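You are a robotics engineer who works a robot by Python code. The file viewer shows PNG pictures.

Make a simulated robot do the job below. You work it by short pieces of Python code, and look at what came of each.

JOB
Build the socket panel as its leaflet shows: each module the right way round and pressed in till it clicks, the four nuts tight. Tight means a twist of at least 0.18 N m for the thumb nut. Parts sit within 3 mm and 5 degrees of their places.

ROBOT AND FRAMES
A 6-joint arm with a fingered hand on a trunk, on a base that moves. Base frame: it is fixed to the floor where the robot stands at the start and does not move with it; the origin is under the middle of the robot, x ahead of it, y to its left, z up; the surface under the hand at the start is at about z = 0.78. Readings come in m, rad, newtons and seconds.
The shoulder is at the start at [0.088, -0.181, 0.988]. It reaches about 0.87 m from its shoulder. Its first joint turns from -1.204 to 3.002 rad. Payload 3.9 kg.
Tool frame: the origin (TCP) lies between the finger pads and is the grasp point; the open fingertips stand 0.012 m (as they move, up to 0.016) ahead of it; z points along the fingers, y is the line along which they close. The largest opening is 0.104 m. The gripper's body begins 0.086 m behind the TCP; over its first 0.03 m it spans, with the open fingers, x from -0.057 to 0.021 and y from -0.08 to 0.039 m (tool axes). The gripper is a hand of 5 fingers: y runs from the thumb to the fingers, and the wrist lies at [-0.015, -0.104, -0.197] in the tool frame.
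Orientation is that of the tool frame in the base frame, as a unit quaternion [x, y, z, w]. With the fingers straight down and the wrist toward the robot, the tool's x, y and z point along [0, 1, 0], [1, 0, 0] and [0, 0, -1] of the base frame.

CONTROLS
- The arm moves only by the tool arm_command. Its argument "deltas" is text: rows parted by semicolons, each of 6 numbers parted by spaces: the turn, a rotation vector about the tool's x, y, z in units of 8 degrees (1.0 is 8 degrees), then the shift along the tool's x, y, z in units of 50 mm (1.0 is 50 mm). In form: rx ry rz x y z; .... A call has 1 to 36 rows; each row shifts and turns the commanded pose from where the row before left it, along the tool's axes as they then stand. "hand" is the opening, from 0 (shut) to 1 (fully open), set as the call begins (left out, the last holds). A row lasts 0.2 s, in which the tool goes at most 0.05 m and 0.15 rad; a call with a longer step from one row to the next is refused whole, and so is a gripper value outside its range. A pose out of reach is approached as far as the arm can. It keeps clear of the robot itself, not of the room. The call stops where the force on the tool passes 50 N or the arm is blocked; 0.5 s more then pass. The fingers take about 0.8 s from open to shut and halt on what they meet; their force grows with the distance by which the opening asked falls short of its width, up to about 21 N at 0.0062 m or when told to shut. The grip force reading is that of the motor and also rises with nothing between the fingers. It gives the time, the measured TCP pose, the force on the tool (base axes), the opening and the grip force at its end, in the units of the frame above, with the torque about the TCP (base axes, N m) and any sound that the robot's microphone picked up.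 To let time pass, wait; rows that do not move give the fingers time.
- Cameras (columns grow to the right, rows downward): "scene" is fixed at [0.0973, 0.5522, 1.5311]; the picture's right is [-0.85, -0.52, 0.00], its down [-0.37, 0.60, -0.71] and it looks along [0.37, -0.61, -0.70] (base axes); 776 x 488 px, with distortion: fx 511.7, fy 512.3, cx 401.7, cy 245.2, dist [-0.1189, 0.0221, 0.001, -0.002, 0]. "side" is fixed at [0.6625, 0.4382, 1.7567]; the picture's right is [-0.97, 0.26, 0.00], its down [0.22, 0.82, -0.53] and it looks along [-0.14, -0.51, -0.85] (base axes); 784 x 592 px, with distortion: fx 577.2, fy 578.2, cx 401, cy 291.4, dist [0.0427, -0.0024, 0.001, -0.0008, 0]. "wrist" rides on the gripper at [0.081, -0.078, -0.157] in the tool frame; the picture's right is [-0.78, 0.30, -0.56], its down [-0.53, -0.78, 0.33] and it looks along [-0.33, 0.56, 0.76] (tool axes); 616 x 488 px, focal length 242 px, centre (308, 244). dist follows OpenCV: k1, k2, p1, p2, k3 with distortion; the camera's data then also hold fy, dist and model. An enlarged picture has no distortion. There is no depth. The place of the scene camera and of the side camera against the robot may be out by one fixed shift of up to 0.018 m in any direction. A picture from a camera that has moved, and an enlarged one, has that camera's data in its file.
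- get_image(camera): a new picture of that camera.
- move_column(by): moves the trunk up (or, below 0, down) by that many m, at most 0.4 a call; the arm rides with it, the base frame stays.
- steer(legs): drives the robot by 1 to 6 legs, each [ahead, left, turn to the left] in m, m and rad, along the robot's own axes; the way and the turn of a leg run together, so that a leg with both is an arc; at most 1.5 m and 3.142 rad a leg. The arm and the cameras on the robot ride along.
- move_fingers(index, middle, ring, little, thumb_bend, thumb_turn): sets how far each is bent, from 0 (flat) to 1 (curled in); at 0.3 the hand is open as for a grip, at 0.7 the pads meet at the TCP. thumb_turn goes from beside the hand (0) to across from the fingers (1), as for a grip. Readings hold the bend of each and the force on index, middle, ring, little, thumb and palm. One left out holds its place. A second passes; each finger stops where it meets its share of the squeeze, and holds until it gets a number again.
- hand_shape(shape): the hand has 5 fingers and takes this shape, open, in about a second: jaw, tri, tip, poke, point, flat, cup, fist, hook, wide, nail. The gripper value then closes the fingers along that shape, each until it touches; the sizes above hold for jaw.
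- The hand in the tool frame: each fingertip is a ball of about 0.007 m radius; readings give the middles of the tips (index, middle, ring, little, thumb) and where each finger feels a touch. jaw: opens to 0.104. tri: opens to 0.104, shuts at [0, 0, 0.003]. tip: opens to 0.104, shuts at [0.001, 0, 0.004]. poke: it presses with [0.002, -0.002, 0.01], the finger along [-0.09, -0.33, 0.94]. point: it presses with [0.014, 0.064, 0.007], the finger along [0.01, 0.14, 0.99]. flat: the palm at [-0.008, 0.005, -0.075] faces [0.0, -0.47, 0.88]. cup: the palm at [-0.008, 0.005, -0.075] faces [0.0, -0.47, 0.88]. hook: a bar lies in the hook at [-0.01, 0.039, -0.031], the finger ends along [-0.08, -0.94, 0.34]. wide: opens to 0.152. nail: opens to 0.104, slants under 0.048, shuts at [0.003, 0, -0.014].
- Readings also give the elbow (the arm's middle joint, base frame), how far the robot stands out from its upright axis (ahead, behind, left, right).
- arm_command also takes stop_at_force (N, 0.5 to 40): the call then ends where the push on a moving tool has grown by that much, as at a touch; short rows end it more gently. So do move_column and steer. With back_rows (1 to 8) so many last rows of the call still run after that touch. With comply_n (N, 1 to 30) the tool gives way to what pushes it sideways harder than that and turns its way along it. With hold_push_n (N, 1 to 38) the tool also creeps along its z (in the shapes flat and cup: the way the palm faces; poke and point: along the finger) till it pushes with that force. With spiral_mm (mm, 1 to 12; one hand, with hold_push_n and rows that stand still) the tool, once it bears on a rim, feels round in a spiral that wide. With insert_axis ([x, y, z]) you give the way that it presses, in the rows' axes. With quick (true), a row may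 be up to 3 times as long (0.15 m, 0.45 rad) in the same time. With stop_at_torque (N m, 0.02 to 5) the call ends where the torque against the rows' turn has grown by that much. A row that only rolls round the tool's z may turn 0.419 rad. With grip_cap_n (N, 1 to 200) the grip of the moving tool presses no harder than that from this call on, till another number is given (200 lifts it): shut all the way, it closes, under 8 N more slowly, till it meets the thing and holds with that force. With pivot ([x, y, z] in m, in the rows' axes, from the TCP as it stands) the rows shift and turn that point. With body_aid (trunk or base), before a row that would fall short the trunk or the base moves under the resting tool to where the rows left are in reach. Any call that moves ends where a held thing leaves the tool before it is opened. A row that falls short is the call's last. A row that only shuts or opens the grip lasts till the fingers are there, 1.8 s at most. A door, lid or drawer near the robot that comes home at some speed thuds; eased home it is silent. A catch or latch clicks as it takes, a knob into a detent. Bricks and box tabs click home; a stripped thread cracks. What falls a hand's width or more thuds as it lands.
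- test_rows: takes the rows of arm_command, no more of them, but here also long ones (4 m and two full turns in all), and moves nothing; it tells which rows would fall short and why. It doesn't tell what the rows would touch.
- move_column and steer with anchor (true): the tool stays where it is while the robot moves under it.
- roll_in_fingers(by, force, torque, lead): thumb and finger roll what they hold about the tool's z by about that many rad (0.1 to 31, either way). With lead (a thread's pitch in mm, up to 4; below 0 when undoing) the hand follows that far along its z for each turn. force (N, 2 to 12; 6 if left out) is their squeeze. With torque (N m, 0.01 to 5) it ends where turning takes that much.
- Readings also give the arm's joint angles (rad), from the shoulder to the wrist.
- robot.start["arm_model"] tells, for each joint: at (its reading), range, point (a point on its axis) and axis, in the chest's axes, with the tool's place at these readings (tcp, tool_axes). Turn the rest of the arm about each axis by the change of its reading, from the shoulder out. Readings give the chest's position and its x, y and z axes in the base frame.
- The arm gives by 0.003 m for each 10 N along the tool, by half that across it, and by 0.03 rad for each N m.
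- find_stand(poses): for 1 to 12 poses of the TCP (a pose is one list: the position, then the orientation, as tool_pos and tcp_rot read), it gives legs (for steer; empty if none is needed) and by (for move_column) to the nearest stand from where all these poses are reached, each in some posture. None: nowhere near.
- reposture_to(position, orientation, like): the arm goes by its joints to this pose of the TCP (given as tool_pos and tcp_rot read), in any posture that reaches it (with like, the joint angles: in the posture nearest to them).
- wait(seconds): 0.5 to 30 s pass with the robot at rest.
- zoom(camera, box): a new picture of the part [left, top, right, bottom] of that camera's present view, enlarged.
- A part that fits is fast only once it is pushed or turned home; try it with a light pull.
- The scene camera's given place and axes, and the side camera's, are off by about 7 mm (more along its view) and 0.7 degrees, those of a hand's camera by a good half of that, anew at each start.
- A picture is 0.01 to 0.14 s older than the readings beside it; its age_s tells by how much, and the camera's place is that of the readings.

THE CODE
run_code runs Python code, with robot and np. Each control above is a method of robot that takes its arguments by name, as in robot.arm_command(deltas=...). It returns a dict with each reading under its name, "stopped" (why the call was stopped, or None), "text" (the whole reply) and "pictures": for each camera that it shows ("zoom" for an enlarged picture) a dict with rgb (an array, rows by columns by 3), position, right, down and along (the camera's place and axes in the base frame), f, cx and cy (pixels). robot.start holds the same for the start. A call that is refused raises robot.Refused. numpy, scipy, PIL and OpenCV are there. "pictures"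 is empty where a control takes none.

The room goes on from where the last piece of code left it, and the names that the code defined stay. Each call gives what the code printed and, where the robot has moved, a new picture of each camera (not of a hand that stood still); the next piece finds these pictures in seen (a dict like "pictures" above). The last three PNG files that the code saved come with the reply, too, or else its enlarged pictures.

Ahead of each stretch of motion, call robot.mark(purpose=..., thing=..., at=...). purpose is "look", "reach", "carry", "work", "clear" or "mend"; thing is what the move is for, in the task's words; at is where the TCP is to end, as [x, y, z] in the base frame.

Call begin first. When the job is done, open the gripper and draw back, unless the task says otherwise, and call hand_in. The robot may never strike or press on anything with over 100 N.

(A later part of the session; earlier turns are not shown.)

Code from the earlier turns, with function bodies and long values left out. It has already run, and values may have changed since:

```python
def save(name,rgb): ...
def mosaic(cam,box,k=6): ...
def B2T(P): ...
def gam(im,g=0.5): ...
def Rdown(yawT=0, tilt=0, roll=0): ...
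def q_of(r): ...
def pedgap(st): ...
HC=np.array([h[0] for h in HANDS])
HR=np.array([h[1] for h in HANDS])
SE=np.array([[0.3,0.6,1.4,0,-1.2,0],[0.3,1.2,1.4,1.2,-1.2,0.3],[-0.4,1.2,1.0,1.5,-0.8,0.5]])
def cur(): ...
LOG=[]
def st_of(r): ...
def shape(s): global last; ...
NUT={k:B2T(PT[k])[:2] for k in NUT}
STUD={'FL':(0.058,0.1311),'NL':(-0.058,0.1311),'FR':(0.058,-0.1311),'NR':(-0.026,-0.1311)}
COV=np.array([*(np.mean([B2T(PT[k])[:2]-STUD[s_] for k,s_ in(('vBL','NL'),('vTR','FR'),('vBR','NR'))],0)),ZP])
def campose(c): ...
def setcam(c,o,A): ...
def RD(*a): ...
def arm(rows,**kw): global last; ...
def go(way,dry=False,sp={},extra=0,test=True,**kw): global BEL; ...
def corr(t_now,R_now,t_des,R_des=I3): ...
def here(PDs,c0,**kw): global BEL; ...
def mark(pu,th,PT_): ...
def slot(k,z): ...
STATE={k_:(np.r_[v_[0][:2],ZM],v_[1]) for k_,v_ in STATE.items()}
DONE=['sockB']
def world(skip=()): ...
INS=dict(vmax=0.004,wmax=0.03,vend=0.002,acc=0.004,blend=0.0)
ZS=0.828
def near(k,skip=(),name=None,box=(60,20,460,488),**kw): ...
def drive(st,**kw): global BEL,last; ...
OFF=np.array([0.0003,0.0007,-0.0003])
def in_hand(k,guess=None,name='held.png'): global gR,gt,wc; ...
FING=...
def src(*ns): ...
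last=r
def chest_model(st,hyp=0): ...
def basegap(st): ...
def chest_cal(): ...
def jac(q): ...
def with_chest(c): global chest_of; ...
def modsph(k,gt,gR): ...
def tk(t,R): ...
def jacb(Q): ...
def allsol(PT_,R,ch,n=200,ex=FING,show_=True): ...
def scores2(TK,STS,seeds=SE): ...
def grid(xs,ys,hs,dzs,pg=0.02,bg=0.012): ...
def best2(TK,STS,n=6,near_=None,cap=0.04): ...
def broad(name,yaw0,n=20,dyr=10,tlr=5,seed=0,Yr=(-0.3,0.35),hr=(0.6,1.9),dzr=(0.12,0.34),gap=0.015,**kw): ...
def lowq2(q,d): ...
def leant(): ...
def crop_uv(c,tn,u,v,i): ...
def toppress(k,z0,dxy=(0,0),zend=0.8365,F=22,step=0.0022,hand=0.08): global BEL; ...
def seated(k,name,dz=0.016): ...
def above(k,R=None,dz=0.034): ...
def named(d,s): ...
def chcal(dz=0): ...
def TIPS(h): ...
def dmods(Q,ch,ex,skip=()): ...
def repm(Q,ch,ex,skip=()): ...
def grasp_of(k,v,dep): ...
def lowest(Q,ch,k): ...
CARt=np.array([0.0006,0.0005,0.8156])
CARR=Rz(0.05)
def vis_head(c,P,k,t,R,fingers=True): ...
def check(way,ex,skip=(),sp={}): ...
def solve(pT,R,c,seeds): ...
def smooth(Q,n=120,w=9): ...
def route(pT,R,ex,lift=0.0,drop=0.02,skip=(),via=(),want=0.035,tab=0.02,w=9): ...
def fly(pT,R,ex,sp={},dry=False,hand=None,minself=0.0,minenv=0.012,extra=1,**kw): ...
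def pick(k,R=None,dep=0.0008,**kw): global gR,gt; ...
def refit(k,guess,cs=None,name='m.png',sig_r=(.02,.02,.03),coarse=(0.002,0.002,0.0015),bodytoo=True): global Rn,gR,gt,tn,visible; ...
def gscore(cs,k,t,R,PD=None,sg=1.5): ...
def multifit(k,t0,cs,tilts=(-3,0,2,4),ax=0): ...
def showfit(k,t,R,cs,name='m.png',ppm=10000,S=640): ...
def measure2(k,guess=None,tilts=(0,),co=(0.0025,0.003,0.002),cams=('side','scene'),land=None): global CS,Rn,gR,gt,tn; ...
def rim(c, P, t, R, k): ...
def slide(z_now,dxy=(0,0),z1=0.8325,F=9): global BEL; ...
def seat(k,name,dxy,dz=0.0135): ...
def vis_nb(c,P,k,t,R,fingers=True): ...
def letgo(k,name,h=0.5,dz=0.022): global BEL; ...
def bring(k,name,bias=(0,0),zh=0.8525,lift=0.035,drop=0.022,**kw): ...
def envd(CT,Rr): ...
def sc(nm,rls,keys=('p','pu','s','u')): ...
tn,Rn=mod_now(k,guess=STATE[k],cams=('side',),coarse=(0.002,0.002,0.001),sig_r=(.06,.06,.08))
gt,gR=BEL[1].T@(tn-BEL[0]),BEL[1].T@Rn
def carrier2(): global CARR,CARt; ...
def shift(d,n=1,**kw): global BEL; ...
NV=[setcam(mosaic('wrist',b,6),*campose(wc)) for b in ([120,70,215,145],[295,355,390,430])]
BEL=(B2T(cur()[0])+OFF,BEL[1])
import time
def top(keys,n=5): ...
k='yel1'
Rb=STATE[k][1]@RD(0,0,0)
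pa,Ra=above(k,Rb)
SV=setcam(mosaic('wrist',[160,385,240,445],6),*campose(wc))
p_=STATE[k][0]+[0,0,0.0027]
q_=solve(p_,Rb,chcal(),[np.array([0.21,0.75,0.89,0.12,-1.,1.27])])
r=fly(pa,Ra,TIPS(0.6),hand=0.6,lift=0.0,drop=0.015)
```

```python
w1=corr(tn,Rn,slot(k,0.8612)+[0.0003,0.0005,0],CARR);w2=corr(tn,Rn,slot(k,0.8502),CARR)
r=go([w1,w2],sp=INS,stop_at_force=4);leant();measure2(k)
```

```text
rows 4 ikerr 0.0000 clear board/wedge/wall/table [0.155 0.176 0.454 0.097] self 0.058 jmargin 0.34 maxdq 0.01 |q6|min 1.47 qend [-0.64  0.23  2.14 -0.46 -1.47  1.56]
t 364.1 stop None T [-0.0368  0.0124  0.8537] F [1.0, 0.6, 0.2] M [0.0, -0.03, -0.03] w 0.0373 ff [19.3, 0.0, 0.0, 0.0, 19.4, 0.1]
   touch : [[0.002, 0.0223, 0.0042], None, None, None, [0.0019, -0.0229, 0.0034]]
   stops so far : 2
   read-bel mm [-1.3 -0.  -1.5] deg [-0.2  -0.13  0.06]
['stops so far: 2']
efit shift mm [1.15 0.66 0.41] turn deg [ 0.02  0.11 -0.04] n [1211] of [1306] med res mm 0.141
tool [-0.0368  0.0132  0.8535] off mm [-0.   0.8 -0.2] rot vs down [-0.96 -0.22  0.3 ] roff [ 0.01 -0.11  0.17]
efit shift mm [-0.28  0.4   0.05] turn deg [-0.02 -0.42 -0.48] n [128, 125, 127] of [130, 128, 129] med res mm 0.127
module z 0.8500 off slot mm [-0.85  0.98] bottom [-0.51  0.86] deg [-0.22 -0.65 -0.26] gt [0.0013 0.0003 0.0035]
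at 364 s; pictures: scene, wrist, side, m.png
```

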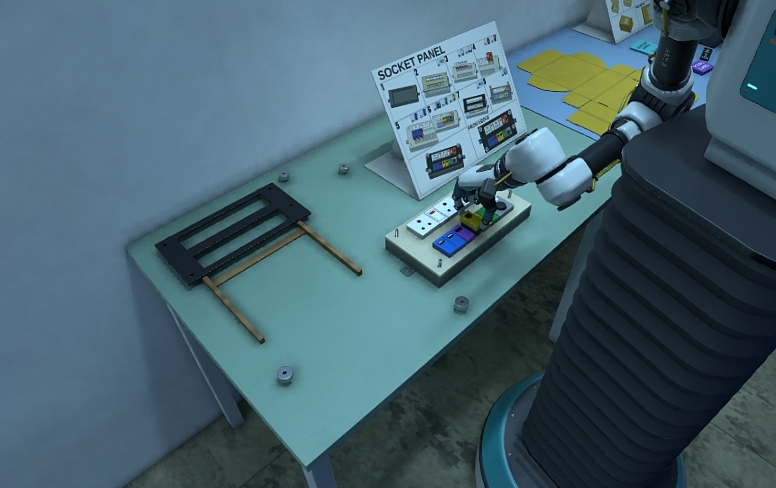

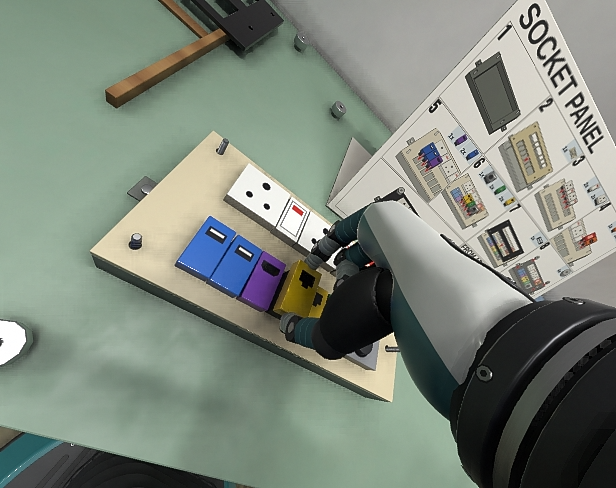

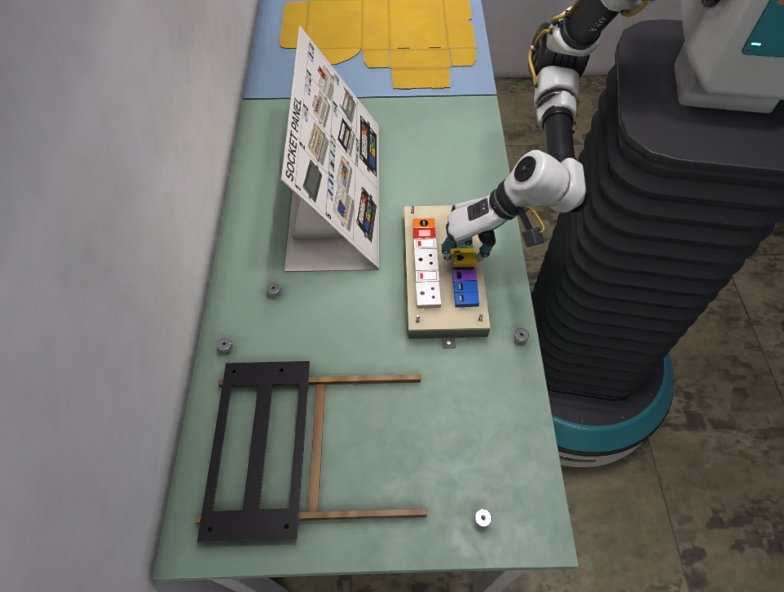

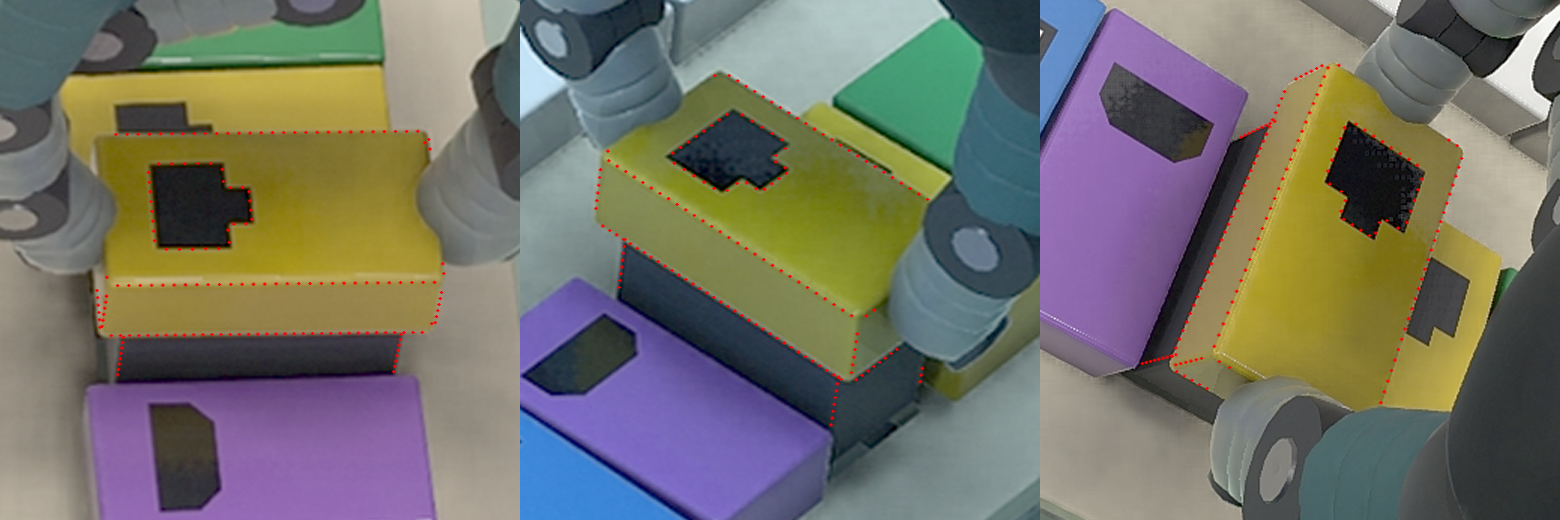

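```python
h=seat(k,'yellow module',(0.0005,-0.0007),dz=0.0145);print(h)
```

```text
t 365.9 stop None T [-0.0351  0.0111  0.8383] F [-0.9, 0.3, 3.1] M [0.06, 0.03, 0.02] w 0.0376 ff [19.2, 0.0, 0.1, 0.0, 19.7, 0.1]
   touch : [[0.0019, 0.0216, 0.0039], None, None, None, [0.0023, -0.0232, 0.0029]]
   stops so far : 2
['stops so far: 2']
t 368.7 stop None T [-0.0356  0.0112  0.8308] F [-1.5, 1.9, 4.6] M [0.01, 0.03, -0.05] w 0.0379 ff [19.0, 0.1, 0.0, 0.1, 20.9, 0.0]
   touch : [[0.001, 0.0225, 0.0048], None, None, None, [0.0007, -0.0225, 0.0024]]
   heard : snap
   stops so far : 2
['heard: snap', 'stops so far: 2']
efit shift mm [ 0.94 -1.07 -0.25] turn deg [-0.14  0.06 -0.04] n [1059] of [1156] med res mm 0.135
tool [-0.0354  0.0127  0.8306] off mm [ 0.2  1.5 -0.2] rot vs down [-0.66 -0.15  0.24] roff [-0.02 -0.07  0.2 ]
efit shift mm [ 0.15  0.18 -0.11] turn deg [ 0.13  0.32 -0.3 ] n [68, 66, 72] of [68, 66, 73] med res mm 0.089
module z 0.8281 off slot mm [0.15 0.18] bottom [-0.02  0.24] deg [ 0.13  0.32 -0.3 ] gt [ 0.0009 -0.0001  0.0025]
snap
at 369 s; pictures: scene, wrist, side, m.png
```

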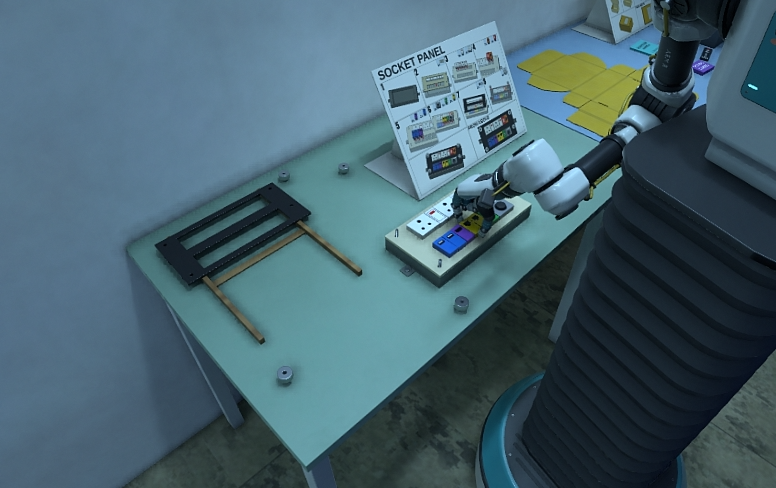

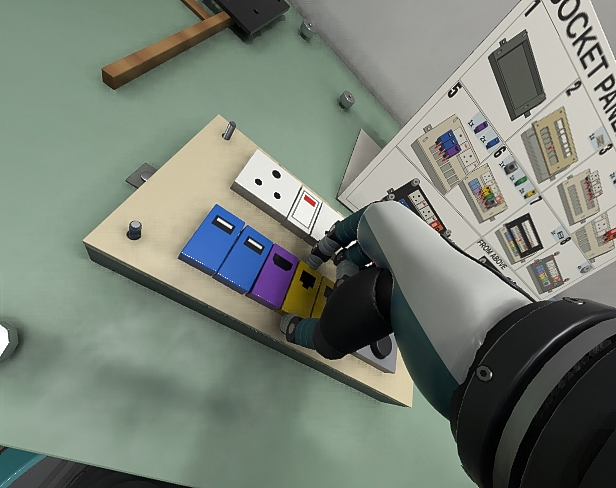

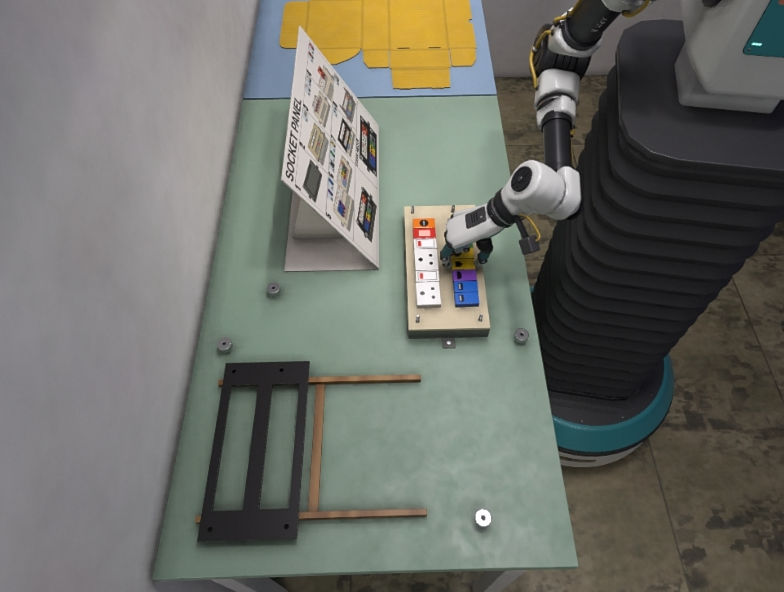

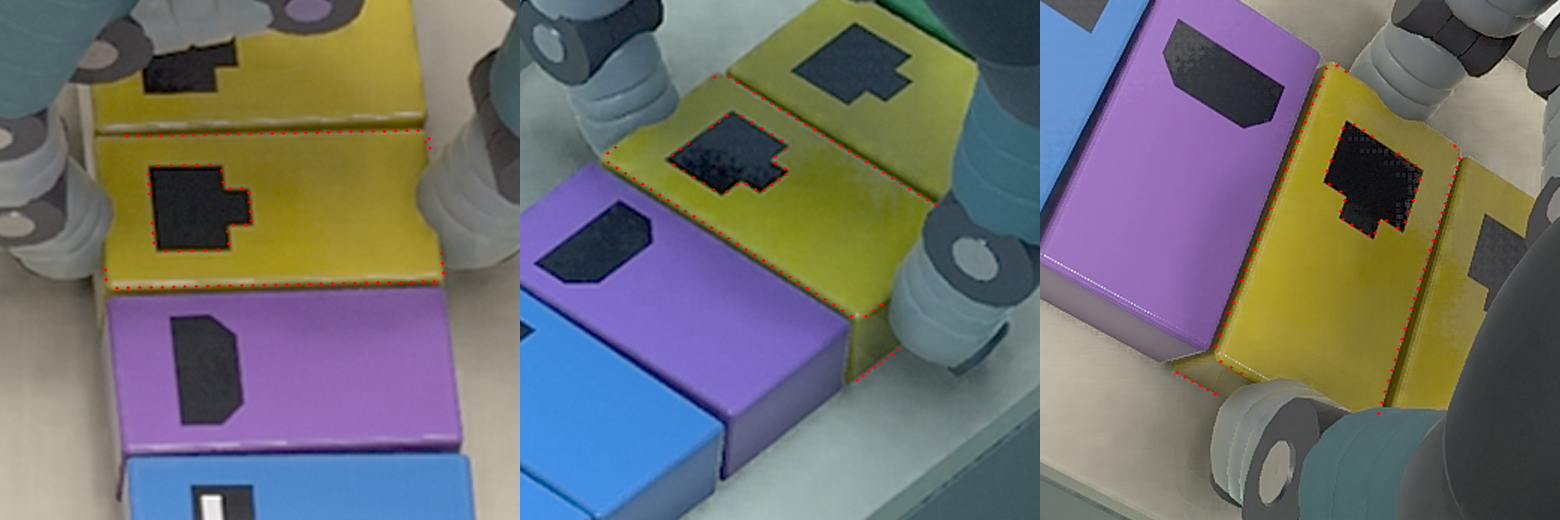

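```python
DONE.append(k);STATE[k]=(slot(k,ZS),CARR);mark('clear','yellow module',BEL[0]+[0,0,0.04])
d=BEL[1].T@np.array([0,0,1.])/0.05
r=arm([np.r_[0,0,0,d*x] for x in(0.0015,0.001,0.005,0.011,0.013,0.011)],hand=0.52);BEL=(B2T(cur()[0])+OFF,BEL[1]);leant();print(BEL[0],st_of(last),q_of(last))
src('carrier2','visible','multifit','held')
```

```text
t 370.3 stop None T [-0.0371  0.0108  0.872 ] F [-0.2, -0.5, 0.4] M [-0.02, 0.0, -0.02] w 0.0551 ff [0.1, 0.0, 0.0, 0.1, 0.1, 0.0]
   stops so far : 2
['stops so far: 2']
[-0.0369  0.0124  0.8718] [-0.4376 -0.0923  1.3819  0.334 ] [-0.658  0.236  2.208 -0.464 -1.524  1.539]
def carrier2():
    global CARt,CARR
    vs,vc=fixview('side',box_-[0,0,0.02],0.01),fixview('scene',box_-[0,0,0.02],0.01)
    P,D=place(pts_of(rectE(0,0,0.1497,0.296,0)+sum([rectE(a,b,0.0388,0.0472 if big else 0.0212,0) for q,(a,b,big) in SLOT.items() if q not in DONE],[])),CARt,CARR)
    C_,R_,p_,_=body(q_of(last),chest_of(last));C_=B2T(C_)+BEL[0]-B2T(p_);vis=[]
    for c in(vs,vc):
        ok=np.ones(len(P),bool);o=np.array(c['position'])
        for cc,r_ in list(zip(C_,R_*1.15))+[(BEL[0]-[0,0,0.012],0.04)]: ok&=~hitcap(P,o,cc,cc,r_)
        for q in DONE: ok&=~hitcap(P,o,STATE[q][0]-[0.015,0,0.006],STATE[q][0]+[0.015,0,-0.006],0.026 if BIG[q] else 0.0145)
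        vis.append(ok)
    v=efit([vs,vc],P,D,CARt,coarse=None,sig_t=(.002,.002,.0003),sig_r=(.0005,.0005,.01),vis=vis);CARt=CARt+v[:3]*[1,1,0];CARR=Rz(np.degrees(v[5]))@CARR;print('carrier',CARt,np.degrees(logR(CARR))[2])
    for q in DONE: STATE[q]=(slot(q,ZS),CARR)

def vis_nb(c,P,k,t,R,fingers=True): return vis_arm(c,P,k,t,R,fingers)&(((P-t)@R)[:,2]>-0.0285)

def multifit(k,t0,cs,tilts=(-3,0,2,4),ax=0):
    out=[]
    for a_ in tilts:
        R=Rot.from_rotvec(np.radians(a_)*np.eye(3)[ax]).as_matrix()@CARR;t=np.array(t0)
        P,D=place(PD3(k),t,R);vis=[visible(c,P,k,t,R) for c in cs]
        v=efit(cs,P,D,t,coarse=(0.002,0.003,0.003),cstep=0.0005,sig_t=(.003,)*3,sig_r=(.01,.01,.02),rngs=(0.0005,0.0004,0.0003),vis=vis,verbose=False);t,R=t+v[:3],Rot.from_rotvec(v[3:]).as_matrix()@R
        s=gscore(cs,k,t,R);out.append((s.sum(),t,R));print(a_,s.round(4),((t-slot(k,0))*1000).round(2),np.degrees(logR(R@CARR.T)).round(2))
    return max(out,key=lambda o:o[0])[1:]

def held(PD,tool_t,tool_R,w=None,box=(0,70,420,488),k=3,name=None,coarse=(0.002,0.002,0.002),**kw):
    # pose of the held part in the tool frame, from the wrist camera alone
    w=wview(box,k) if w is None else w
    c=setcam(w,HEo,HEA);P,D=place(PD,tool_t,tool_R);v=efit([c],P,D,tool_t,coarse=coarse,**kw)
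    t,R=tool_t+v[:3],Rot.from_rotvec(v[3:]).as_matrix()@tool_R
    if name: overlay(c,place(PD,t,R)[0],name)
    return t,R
at 370 s; pictures: scene, wrist, side
```

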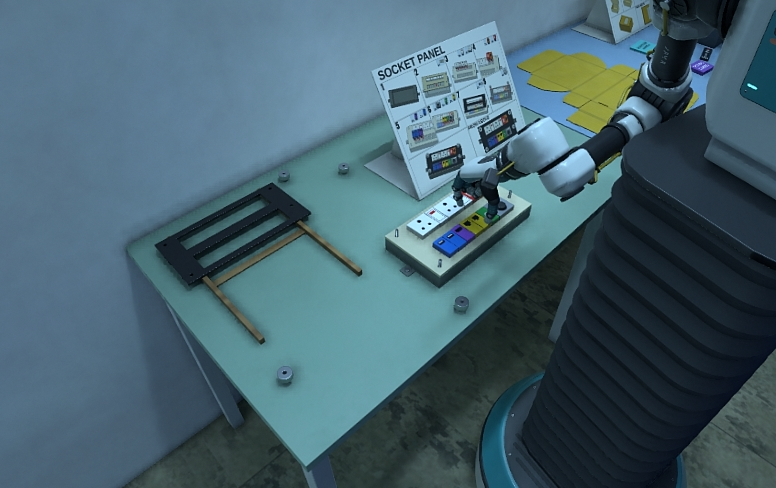

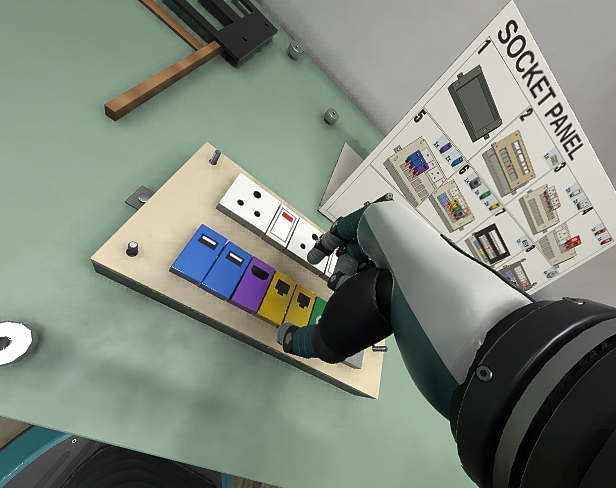

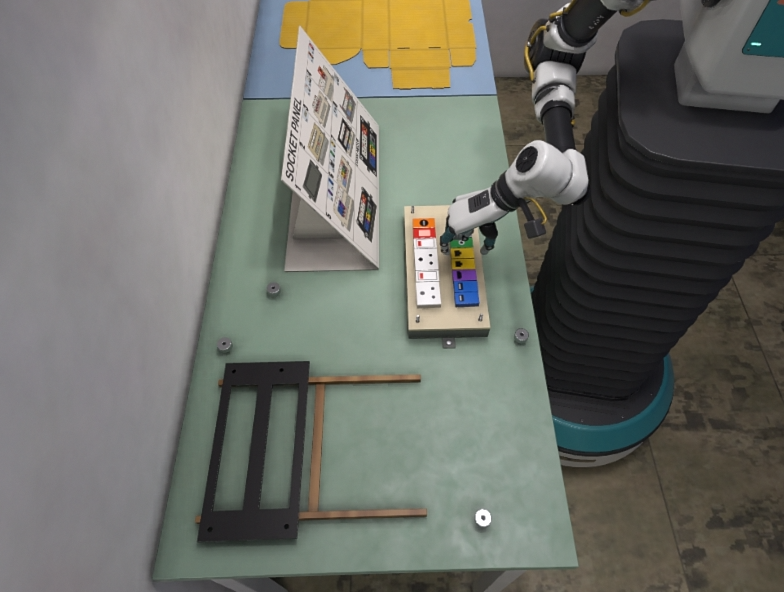

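```python
for i in(0,1,2,5,6): print(LOG[i]['fingertips'],LOG[i].get('touch'))
print(FING);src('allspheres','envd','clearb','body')
GX=-0.0313
TKc={'cp':((COV[0]+GX,COV[1],0.80),Rdown(0,0,0)),'cu':((COV[0]+GX,COV[1],0.87),Rdown(0,0,0))}
TKs={'cs':((GX,0,0.84),Rdown(0,0,0)),'csu':((GX,0,0.87),Rdown(0,0,0))}
STS=grid(np.arange(-0.50,-0.33,0.02),np.arange(-0.22,0.14,0.03),[1.1,1.25,1.38,1.5,1.62,1.75],[0.20,0.27,0.334]);print(len(STS))
S_,QQ=scores2({**TKc,**TKs},STS)
top(list(TKc),8);top(list(TKs));top(list(S_))
```

```text
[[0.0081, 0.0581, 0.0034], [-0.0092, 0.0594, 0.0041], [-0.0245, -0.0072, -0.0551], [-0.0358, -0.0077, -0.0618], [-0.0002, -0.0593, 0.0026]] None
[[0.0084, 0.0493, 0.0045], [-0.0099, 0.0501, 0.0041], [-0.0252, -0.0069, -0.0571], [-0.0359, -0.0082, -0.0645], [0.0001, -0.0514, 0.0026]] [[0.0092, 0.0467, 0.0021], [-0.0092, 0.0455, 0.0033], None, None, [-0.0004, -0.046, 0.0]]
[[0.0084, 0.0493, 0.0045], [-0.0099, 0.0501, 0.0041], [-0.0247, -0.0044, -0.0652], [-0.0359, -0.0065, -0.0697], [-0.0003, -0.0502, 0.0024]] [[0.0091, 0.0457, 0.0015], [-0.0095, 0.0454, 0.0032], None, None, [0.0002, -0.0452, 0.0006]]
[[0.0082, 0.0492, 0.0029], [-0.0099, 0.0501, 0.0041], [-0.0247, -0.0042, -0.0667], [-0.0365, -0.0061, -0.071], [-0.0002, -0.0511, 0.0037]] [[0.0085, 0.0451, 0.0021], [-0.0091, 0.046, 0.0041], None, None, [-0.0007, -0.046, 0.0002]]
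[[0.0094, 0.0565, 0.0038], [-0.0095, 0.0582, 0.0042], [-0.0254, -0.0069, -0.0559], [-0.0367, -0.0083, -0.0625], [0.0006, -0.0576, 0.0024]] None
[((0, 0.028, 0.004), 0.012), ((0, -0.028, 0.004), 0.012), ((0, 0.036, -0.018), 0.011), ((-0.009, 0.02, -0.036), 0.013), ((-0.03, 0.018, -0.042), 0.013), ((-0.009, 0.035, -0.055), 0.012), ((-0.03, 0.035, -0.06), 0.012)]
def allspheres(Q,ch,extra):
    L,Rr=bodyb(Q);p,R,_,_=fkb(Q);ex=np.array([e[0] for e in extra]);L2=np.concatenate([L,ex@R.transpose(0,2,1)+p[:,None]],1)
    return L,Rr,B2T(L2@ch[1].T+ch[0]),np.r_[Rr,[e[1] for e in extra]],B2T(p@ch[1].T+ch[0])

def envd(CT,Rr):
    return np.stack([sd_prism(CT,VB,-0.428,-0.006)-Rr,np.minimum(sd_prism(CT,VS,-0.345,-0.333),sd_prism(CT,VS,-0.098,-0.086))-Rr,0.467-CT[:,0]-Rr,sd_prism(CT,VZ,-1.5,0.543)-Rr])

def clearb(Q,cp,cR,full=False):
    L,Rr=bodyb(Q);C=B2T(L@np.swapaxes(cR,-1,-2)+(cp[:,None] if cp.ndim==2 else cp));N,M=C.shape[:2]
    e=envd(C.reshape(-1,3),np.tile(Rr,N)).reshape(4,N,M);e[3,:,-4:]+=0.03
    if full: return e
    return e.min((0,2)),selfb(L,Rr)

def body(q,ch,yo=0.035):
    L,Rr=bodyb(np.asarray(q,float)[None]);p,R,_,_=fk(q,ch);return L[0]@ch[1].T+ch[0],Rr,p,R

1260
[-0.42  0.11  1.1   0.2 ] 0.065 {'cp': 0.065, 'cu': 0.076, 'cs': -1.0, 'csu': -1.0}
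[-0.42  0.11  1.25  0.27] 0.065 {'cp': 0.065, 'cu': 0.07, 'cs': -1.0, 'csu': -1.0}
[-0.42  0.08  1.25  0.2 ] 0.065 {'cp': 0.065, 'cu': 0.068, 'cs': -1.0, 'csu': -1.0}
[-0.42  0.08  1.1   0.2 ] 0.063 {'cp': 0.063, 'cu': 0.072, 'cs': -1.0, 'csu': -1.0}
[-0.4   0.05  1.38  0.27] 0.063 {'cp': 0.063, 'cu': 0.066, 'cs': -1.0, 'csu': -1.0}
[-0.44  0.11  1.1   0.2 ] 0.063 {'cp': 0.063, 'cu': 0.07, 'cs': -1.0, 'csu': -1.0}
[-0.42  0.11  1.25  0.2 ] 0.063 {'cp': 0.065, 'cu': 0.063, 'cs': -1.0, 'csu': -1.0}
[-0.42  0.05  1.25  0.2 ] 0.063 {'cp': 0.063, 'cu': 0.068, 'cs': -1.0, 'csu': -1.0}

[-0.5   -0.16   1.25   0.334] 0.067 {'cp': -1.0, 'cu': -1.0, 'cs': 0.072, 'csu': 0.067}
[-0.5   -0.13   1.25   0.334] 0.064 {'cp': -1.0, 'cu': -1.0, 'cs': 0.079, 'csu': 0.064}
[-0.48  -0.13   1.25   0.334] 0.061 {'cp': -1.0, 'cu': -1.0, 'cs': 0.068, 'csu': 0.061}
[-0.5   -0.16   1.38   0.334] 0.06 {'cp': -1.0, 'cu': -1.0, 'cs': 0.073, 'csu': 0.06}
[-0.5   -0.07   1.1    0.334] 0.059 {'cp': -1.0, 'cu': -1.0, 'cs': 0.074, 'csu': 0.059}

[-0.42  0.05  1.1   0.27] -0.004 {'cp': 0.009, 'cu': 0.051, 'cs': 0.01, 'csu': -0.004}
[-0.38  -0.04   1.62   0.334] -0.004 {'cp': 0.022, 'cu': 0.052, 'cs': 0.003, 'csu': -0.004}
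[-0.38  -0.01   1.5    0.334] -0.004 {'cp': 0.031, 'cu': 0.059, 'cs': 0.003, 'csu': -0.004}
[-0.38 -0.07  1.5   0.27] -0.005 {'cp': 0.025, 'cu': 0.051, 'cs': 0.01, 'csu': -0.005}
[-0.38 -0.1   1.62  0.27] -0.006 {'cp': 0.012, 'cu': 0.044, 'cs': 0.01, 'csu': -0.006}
at 370 s; pictures: none, as the robot has not moved
```

```python
print(NUT,STUD,SE);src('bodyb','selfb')
t0=time.time()
STS=grid(np.arange(-0.62,-0.33,0.035),np.arange(-0.30,0.42,0.06),[0.2,0.45,0.7,0.95,1.15,1.38,1.6],[0.13,0.23,0.334]);print(len(STS))
YW=[-75,-60,-45,-30,-15,0,15,30,45]
TKn={}
for n_,p_ in NUT.items():
    for y_ in YW:
        if n_=='n1' and not -60<=y_<=-30: continue
        TKn[(n_,y_)]=((p_[0],p_[1],0.80),Rdown(y_,0,0))
for n_,p_ in STUD.items():
    for y_ in YW: TKn[(n_,y_)]=((p_[0],p_[1],0.845),Rdown(y_,0,0))
SN,QN=scores2(TKn,STS);print(time.time()-t0);STN=STS
B={n_:np.max([v for q,v in SN.items() if q[0]==n_],0) for n_ in [*NUT,*STUD]}
BY={n_:np.array([q[1] for q in SN if q[0]==n_])[np.argmax([v for q,v in SN.items() if q[0]==n_],0)] for n_ in B}
def topn(keys,n=3):
    m=np.min([B[q] for q in keys],0);print(keys)
    for i in np.argsort(-m)[:n]: print('  ',STN[i].round(3),m[i].round(3),{q:(float(B[q][i].round(3)),int(BY[q][i])) for q in B if B[q][i]>0.01})
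for n_ in NUT:
    for s_ in STUD: topn([n_,s_],1)
```

```text
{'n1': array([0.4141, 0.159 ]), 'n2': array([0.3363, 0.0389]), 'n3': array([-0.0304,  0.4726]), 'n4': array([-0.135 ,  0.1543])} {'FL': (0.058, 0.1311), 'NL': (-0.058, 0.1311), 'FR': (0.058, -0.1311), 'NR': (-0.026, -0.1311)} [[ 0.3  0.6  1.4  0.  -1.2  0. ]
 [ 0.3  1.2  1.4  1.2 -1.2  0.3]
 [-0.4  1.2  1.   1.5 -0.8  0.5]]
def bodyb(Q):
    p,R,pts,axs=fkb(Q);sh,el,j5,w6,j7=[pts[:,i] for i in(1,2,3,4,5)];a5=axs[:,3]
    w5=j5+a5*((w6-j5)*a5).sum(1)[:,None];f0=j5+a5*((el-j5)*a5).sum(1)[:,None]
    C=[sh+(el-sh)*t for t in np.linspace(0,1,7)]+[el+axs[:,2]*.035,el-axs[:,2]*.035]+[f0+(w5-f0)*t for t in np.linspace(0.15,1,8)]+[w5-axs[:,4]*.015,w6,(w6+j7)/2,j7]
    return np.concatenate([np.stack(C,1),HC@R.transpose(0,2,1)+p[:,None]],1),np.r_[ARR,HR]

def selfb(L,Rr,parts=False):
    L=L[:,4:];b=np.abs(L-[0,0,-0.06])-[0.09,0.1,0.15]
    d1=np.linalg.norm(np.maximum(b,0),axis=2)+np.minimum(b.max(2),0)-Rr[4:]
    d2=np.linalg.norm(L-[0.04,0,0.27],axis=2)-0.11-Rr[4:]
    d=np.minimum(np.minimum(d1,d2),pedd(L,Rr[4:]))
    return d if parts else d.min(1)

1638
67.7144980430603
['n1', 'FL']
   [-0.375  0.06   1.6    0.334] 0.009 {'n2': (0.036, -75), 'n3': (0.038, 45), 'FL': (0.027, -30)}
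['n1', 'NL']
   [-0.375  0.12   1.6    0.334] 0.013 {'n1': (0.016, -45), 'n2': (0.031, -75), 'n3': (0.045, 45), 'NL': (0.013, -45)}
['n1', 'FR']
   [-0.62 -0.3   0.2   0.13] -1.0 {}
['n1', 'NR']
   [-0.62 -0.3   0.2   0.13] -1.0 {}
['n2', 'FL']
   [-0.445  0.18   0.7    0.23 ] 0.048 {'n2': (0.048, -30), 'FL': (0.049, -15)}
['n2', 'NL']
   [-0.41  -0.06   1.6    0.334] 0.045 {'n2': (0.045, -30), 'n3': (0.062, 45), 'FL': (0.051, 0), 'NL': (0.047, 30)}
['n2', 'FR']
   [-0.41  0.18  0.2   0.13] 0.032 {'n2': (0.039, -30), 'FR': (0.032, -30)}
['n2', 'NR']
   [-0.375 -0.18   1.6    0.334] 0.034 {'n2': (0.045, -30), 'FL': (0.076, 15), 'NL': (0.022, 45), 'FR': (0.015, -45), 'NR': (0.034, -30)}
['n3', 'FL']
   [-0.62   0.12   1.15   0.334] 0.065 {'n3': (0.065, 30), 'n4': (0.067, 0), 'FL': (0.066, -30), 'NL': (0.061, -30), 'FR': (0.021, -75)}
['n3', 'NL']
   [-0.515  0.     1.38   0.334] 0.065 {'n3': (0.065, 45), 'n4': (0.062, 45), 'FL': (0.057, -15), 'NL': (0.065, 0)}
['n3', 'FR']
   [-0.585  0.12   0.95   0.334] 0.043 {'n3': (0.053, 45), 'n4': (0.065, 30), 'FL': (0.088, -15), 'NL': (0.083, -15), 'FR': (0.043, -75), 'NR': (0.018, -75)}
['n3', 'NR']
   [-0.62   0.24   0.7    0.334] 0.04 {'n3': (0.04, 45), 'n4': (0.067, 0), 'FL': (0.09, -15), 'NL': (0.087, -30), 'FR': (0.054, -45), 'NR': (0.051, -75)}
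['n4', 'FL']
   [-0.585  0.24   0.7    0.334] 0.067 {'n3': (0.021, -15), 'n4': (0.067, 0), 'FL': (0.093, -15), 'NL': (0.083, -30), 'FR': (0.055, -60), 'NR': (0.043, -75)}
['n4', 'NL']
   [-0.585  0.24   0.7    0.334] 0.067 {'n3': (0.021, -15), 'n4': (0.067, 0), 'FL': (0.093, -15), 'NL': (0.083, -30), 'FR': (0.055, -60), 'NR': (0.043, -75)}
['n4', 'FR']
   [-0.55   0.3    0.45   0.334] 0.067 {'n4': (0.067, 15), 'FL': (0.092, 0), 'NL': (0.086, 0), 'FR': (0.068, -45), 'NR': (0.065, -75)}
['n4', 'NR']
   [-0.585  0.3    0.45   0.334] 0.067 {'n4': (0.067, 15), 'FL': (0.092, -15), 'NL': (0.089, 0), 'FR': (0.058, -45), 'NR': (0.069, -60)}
at 370 s; pictures: none, as the robot has not moved
```

```python
S2,Q2=scores2({**TKc,**TKs},STN)
B['cp']=np.minimum(S2['cp'],S2['cu']);B['cs']=np.minimum(S2['cs'],S2['csu']);BY['cp']=BY['cs']=np.zeros(len(STN))
topn(['cs','n3','n4','FR','NR'],4);topn(['cs','n4','NR'],3);topn(['cs','n4','FR'],3);topn(['n3','n4','FR','NR'],3);topn(['cs','n3','n4','FR','NL'],3);topn(['cp'],5);topn(['n1'],6)
print(HC,HR)
```

```text
['cs', 'n3', 'n4', 'FR', 'NR']
   [-0.55   0.06   0.95   0.334] 0.035 {'n3': (0.035, 45), 'n4': (0.037, 45), 'FL': (0.093, 0), 'NL': (0.077, 30), 'FR': (0.048, -75), 'NR': (0.038, -75), 'cs': (0.041, 0)}
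   [-0.62   0.18   0.7    0.334] 0.035 {'n3': (0.035, 45), 'n4': (0.065, 30), 'FL': (0.092, 0), 'NL': (0.091, 0), 'FR': (0.063, -45), 'NR': (0.06, -75), 'cs': (0.053, 0)}
   [-0.585  0.18   0.7    0.334] 0.03 {'n3': (0.03, 45), 'n4': (0.065, 30), 'FL': (0.094, -15), 'NL': (0.088, 0), 'FR': (0.063, -45), 'NR': (0.055, -75), 'cs': (0.042, 0)}
   [-0.62   0.3    0.45   0.334] 0.028 {'n3': (0.028, 45), 'n4': (0.067, 15), 'FL': (0.083, -15), 'NL': (0.092, 0), 'FR': (0.04, -30), 'NR': (0.069, -45), 'cs': (0.068, 0)}
['cs', 'n4', 'NR']
   [-0.62   0.3    0.45   0.334] 0.067 {'n3': (0.028, 45), 'n4': (0.067, 15), 'FL': (0.083, -15), 'NL': (0.092, 0), 'FR': (0.04, -30), 'NR': (0.069, -45), 'cs': (0.068, 0)}
   [-0.62  0.36  0.2   0.23] 0.067 {'n4': (0.067, 15), 'FL': (0.086, 0), 'NL': (0.086, 0), 'FR': (0.027, -30), 'NR': (0.07, -45), 'cs': (0.075, 0)}
   [-0.62  -0.3    1.38   0.334] 0.065 {'n4': (0.065, 30), 'NL': (0.083, 45), 'FR': (0.066, -15), 'NR': (0.067, -15), 'cs': (0.082, 0)}
['cs', 'n4', 'FR']
   [-0.62  -0.3    1.38   0.334] 0.065 {'n4': (0.065, 30), 'NL': (0.083, 45), 'FR': (0.066, -15), 'NR': (0.067, -15), 'cs': (0.082, 0)}
   [-0.515  0.36   0.2    0.334] 0.065 {'n4': (0.065, 30), 'FL': (0.086, 15), 'NL': (0.084, 15), 'FR': (0.066, -45), 'NR': (0.081, -60), 'cs': (0.076, 0)}
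   [-0.55   0.24   0.45   0.334] 0.065 {'n4': (0.065, 45), 'FL': (0.087, 30), 'NL': (0.083, 30), 'FR': (0.078, -45), 'NR': (0.073, -60), 'cs': (0.068, 0)}
['n3', 'n4', 'FR', 'NR']
   [-0.62   0.24   0.7    0.334] 0.04 {'n3': (0.04, 45), 'n4': (0.067, 0), 'FL': (0.09, -15), 'NL': (0.087, -30), 'FR': (0.054, -45), 'NR': (0.051, -75), 'cs': (0.02, 0)}
   [-0.55   0.06   0.95   0.334] 0.035 {'n3': (0.035, 45), 'n4': (0.037, 45), 'FL': (0.093, 0), 'NL': (0.077, 30), 'FR': (0.048, -75), 'NR': (0.038, -75), 'cs': (0.041, 0)}
   [-0.62   0.18   0.7    0.334] 0.035 {'n3': (0.035, 45), 'n4': (0.065, 30), 'FL': (0.092, 0), 'NL': (0.091, 0), 'FR': (0.063, -45), 'NR': (0.06, -75), 'cs': (0.053, 0)}
['cs', 'n3', 'n4', 'FR', 'NL']
   [-0.55   0.06   0.95   0.334] 0.035 {'n3': (0.035, 45), 'n4': (0.037, 45), 'FL': (0.093, 0), 'NL': (0.077, 30), 'FR': (0.048, -75), 'NR': (0.038, -75), 'cs': (0.041, 0)}
   [-0.62   0.18   0.7    0.334] 0.035 {'n3': (0.035, 45), 'n4': (0.065, 30), 'FL': (0.092, 0), 'NL': (0.091, 0), 'FR': (0.063, -45), 'NR': (0.06, -75), 'cs': (0.053, 0)}
   [-0.585  0.18   0.7    0.334] 0.03 {'n3': (0.03, 45), 'n4': (0.065, 30), 'FL': (0.094, -15), 'NL': (0.088, 0), 'FR': (0.063, -45), 'NR': (0.055, -75), 'cs': (0.042, 0)}
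['cp']
   [-0.445  0.18   1.15   0.23 ] 0.065 {'n2': (0.031, -60), 'cp': (0.065, 0)}
   [-0.445  0.24   0.95   0.23 ] 0.065 {'n2': (0.042, -45), 'cp': (0.065, 0)}
   [-0.445  0.36   0.7    0.23 ] 0.065 {'n2': (0.031, -30), 'n4': (0.015, -60), 'cp': (0.065, 0)}
   [-0.445  0.3    0.95   0.23 ] 0.065 {'n2': (0.035, -45), 'n4': (0.011, -60), 'cp': (0.065, 0)}
   [-0.48  0.36  0.7   0.13] 0.065 {'n2': (0.026, -30), 'cp': (0.065, 0)}
['n1']
   [-0.375  0.18   1.6    0.334] 0.016 {'n1': (0.016, -45), 'n2': (0.013, -75), 'n3': (0.053, 45)}
   [-0.375  0.24   1.6    0.334] 0.016 {'n1': (0.016, -45), 'n3': (0.061, 45)}
   [-0.41  0.06  1.6   0.23] 0.016 {'n1': (0.016, -45), 'n3': (0.065, 45)}
   [-0.375  0.12   1.6    0.334] 0.016 {'n1': (0.016, -45), 'n2': (0.031, -75), 'n3': (0.045, 45), 'NL': (0.013, -45), 'cp': (0.011, 0)}
   [-0.445  0.12   1.38   0.13 ] 0.016 {'n1': (0.016, -45)}
   [-0.445  0.24   1.15   0.13 ] 0.016 {'n1': (0.016, -45)}
[[-0.015 -0.058 -0.135]
 [-0.004 -0.035 -0.112]
 [-0.029 -0.035 -0.112]
 [ 0.004 -0.008 -0.098]
 [-0.038 -0.008 -0.098]
 [-0.017 -0.008 -0.098]
 [ 0.009  0.018 -0.08 ]
 [-0.043  0.015 -0.078]
 [-0.017  0.022 -0.086]
 [ 0.082 -0.081 -0.161]
 [ 0.048 -0.081 -0.161]
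 [ 0.003 -0.035 -0.07 ]
 [ 0.    -0.035 -0.04 ]
 [ 0.006  0.038 -0.042]
 [-0.045  0.035 -0.05 ]] [0.034 0.026 0.026 0.019 0.019 0.02  0.015 0.015 0.016 0.023 0.014 0.017 0.013 0.011 0.011]
at 370 s; pictures: none, as the robot has not moved
```

```python
t0=time.time()
STA=grid(np.arange(-0.66,-0.49,0.03),np.arange(0.0,0.34,0.04),[0.5,0.6,0.7,0.8,0.9,1.0],[0.27,0.334]);print(len(STA))
TKa={**TKs}
for y_ in(30,45,60,75): TKa[('n3',y_)]=((*NUT['n3'],0.80),Rdown(y_,0,0))
for y_ in(0,15,30,45): TKa[('n4',y_)]=((*NUT['n4'],0.80),Rdown(y_,0,0))
for n_ in('FR','NR'):
    for y_ in(-90,-75,-60,-45,-30,-15): TKa[(n_,y_)]=((*STUD[n_],0.845),Rdown(y_,0,0))
SA,QA=scores2(TKa,STA);print(time.time()-t0)
def bestyaw(S,n_,pair=False):
    ys=[q[1] for q in S if isinstance(q,tuple) and q[0]==n_ and (not pair or (n_,q[1]-15) in S)];M=np.array([np.minimum(S[(n_,y)],S[(n_,y-15)]) if pair else S[(n_,y)] for y in ys]);return M.max(0),np.array(ys)[M.argmax(0)]
BA={n_:bestyaw(SA,n_,n_ in STUD) for n_ in('n3','n4','FR','NR')};BA['cs']=(np.minimum(SA['cs'],SA['csu']),np.zeros(len(STA)))
m=np.min([v[0] for v in BA.values()],0)
for i in np.argsort(-m)[:12]: print(STA[i].round(3),m[i].round(3),{q:(float(v[0][i].round(3)),int(v[1][i])) for q,v in BA.items()},'ped %.3f base %.3f'%(pedgap(STA[i]).min(),basegap(STA[i]).min()))
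```

```text
648
7.591954708099365
[-0.6    0.32   0.5    0.334] 0.045 {'n3': (0.05, 75), 'n4': (0.067, 0), 'FR': (0.045, -30), 'NR': (0.06, -60), 'cs': (0.045, 0)} ped 0.202 base 0.179
[-0.6    0.24   0.6    0.334] 0.044 {'n3': (0.044, 75), 'n4': (0.067, 15), 'FR': (0.06, -30), 'NR': (0.06, -60), 'cs': (0.047, 0)} ped 0.196 base 0.211
[-0.63   0.28   0.6    0.334] 0.043 {'n3': (0.052, 60), 'n4': (0.067, 0), 'FR': (0.044, -30), 'NR': (0.057, -60), 'cs': (0.043, 0)} ped 0.226 base 0.222
[-0.63   0.2    0.7    0.334] 0.042 {'n3': (0.042, 45), 'n4': (0.067, 15), 'FR': (0.057, -30), 'NR': (0.057, -60), 'cs': (0.047, 0)} ped 0.223 base 0.257
[-0.6    0.28   0.5    0.334] 0.041 {'n3': (0.041, 75), 'n4': (0.067, 15), 'FR': (0.056, -30), 'NR': (0.065, -60), 'cs': (0.059, 0)} ped 0.202 base 0.194
[-0.66   0.24   0.7    0.334] 0.04 {'n3': (0.042, 30), 'n4': (0.067, 0), 'FR': (0.04, -30), 'NR': (0.053, -60), 'cs': (0.041, 0)} ped 0.253 base 0.265
[-0.66  0.28  0.5   0.27] 0.039 {'n3': (0.042, 60), 'n4': (0.067, 0), 'FR': (0.039, -30), 'NR': (0.057, -60), 'cs': (0.052, 0)} ped 0.262 base 0.249
[-0.63   0.28   0.5    0.334] 0.039 {'n3': (0.039, 60), 'n4': (0.067, 15), 'FR': (0.039, -30), 'NR': (0.067, -45), 'cs': (0.067, 0)} ped 0.232 base 0.222
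[-0.57   0.16   0.7    0.334] 0.038 {'n3': (0.038, 75), 'n4': (0.065, 45), 'FR': (0.065, -45), 'NR': (0.051, -60), 'cs': (0.049, 0)} ped 0.163 base 0.228
[-0.54   0.12   0.8    0.334] 0.038 {'n3': (0.038, 75), 'n4': (0.038, 45), 'FR': (0.051, -60), 'NR': (0.041, -60), 'cs': (0.042, 0)} ped 0.132 base 0.231
[-0.57   0.12   0.8    0.334] 0.037 {'n3': (0.037, 60), 'n4': (0.063, 45), 'FR': (0.057, -45), 'NR': (0.045, -60), 'cs': (0.045, 0)} ped 0.162 base 0.253
[-0.63   0.24   0.6    0.334] 0.037 {'n3': (0.037, 45), 'n4': (0.067, 15), 'FR': (0.054, -30), 'NR': (0.062, -45), 'cs': (0.058, 0)} ped 0.226 base 0.238
at 370 s; pictures: none, as the robot has not moved
```

```python
STP=grid(np.arange(-0.46,-0.36,0.02),np.arange(0.0,0.42,0.04),[0.6,0.75,0.9,1.05,1.2,1.38],[0.334]);print(len(STP))
S3,Q3=scores2(TKc,STP);m=np.minimum(S3['cp'],S3['cu']);s0=st_of(last);A_=np.array([-0.60,0.24,0.62,0.334])
cost=np.linalg.norm((STP-s0)*[1,1,.3,1],axis=1)+np.linalg.norm((STP-A_)*[1,1,.3,1],axis=1)
for i in np.argsort(-np.minimum(m,0.05)+0.05*cost)[:10]: print(STP[i].round(3),m[i].round(3),cost[i].round(3),'ped %.3f base %.3f'%(pedgap(STP[i]).min(),basegap(STP[i]).min()),Q3['cp'][i].round(2))
```

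```text
152
[-0.4    0.08   1.38   0.334] 0.054 0.519 ped 0.031 base 0.169 [ 0.29  0.58  0.81 -0.07 -0.93  1.3 ]
[-0.42   0.16   1.2    0.334] 0.056 0.522 ped 0.031 base 0.118 [ 0.34  0.52  0.82 -0.09 -0.87  1.15]
[-0.42   0.12   1.38   0.334] 0.055 0.527 ped 0.051 base 0.148 [ 0.19  0.65  0.86  0.02 -0.9   1.29]
[-0.44   0.2    1.2    0.334] 0.055 0.537 ped 0.051 base 0.103 [ 0.28  0.59  0.83  0.   -0.83  1.11]
[-0.4    0.12   1.38   0.334] 0.065 0.542 ped 0.031 base 0.136 [ 0.12  0.64  0.99  0.02 -0.96  1.34]
[-0.44   0.16   1.38   0.334] 0.054 0.542 ped 0.071 base 0.131 [ 0.1   0.72  0.88  0.12 -0.85  1.28]
[-0.42   0.2    1.2    0.334] 0.065 0.551 ped 0.031 base 0.088 [ 0.19  0.59  0.96 -0.01 -0.89  1.17]
[-0.44   0.24   1.05   0.334] 0.053 0.552 ped 0.039 base 0.077 [ 0.39  0.5   0.77 -0.07 -0.8   0.98]
[-0.42   0.16   1.38   0.334] 0.059 0.554 ped 0.051 base 0.118 [ 0.02  0.72  1.01  0.11 -0.91  1.35]
[-0.46   0.24   1.2    0.334] 0.05 0.561 ped 0.071 base 0.092 [ 0.23  0.66  0.8   0.1  -0.77  1.07]
at 370 s; pictures: none, as the robot has not moved
```

```python
mark('reach','cover frame',COV+[GX,0,0.003])
r=drive((-0.425,0.15,1.27,0.334));leant();assert r['stopped'] is None
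shape('tri')
here(world(),CARt,box=(0,20,460,488),sig_r=(.01,)*3,coarse=(0.012,0.012,0.004))
def TRI(h): return TIPS(h)+[((s*0.009,0.0075+0.052*h+0.003,0.005),0.011) for s in(1,-1)]
pa=COV+[GX,0,0.036];Ra=RD(0,0,0);fly(pa,Ra,TRI(1),hand=0.98,lift=0.0,drop=0.012,dry=True)
```

```text
sweep min [0.168 0.189 0.435 0.117 0.043 0.128] tcp path [[-0.039, 0.012, 0.874], [-0.034, 0.078, 0.874], [-0.027, 0.144, 0.874], [-0.017, 0.209, 0.874]]
t 372.6 stop None T [-0.0151  0.206   0.8705] F [-0.5, -0.4, -0.4] M [-0.01, -0.02, 0.02] w 0.0549 ff [0.0, 0.0, 0.0, 0.0, 0.0, 0.0]
stance [-0.422   0.1524  1.2669  0.334 ]
['stops so far: 2']
tri 0.0954 [0.32, 0.35, 0.95, 0.96, 0.34, 0.97] [[0.0094, 0.0553, 0.0048], [-0.0085, 0.0528, 0.0037], [-0.0252, -0.0075, -0.0565], [-0.035, -0.0092, -0.0606], [0.0, -0.0584, 0.0027]]
efit shift mm [-1.06 -0.44 -0.83] turn deg [0.07 0.07 0.07] n [879] of [1018] med res mm 0.202
tool [-0.0133  0.2095  0.8716] off mm [1.2 1.1 0.5] rot vs down [-0.86 -0.1  -6.34] roff [-0.13 -0.09  0.01]
 env 0.092 at 0.99 sph 46 table 0.004 self 0.059 jm 0.31 q2max 0.65 q4min 1.03 |q6|min 1.02 len 0.35
{}
smin 0.078
rows 13 ikerr 0.0000 clear board/wedge/wall/table [0.22  0.28  0.119 0.077] self 0.071 jmargin 0.34 maxdq 0.13 |q6|min 1.02 qend [ 0.2   0.63  1.03  0.02 -1.02  1.19]
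 env 0.092 at 0.98 sph 46 table 0.004 self 0.059 jm 0.31 q2max 0.65 q4min 1.03 |q6|min 1.02 len 0.35
14 every row is in reach
at 377 s; pictures: scene, wrist, side, 1720_zoom.png, 1721_zoom.png, 1722_zoom.png
```

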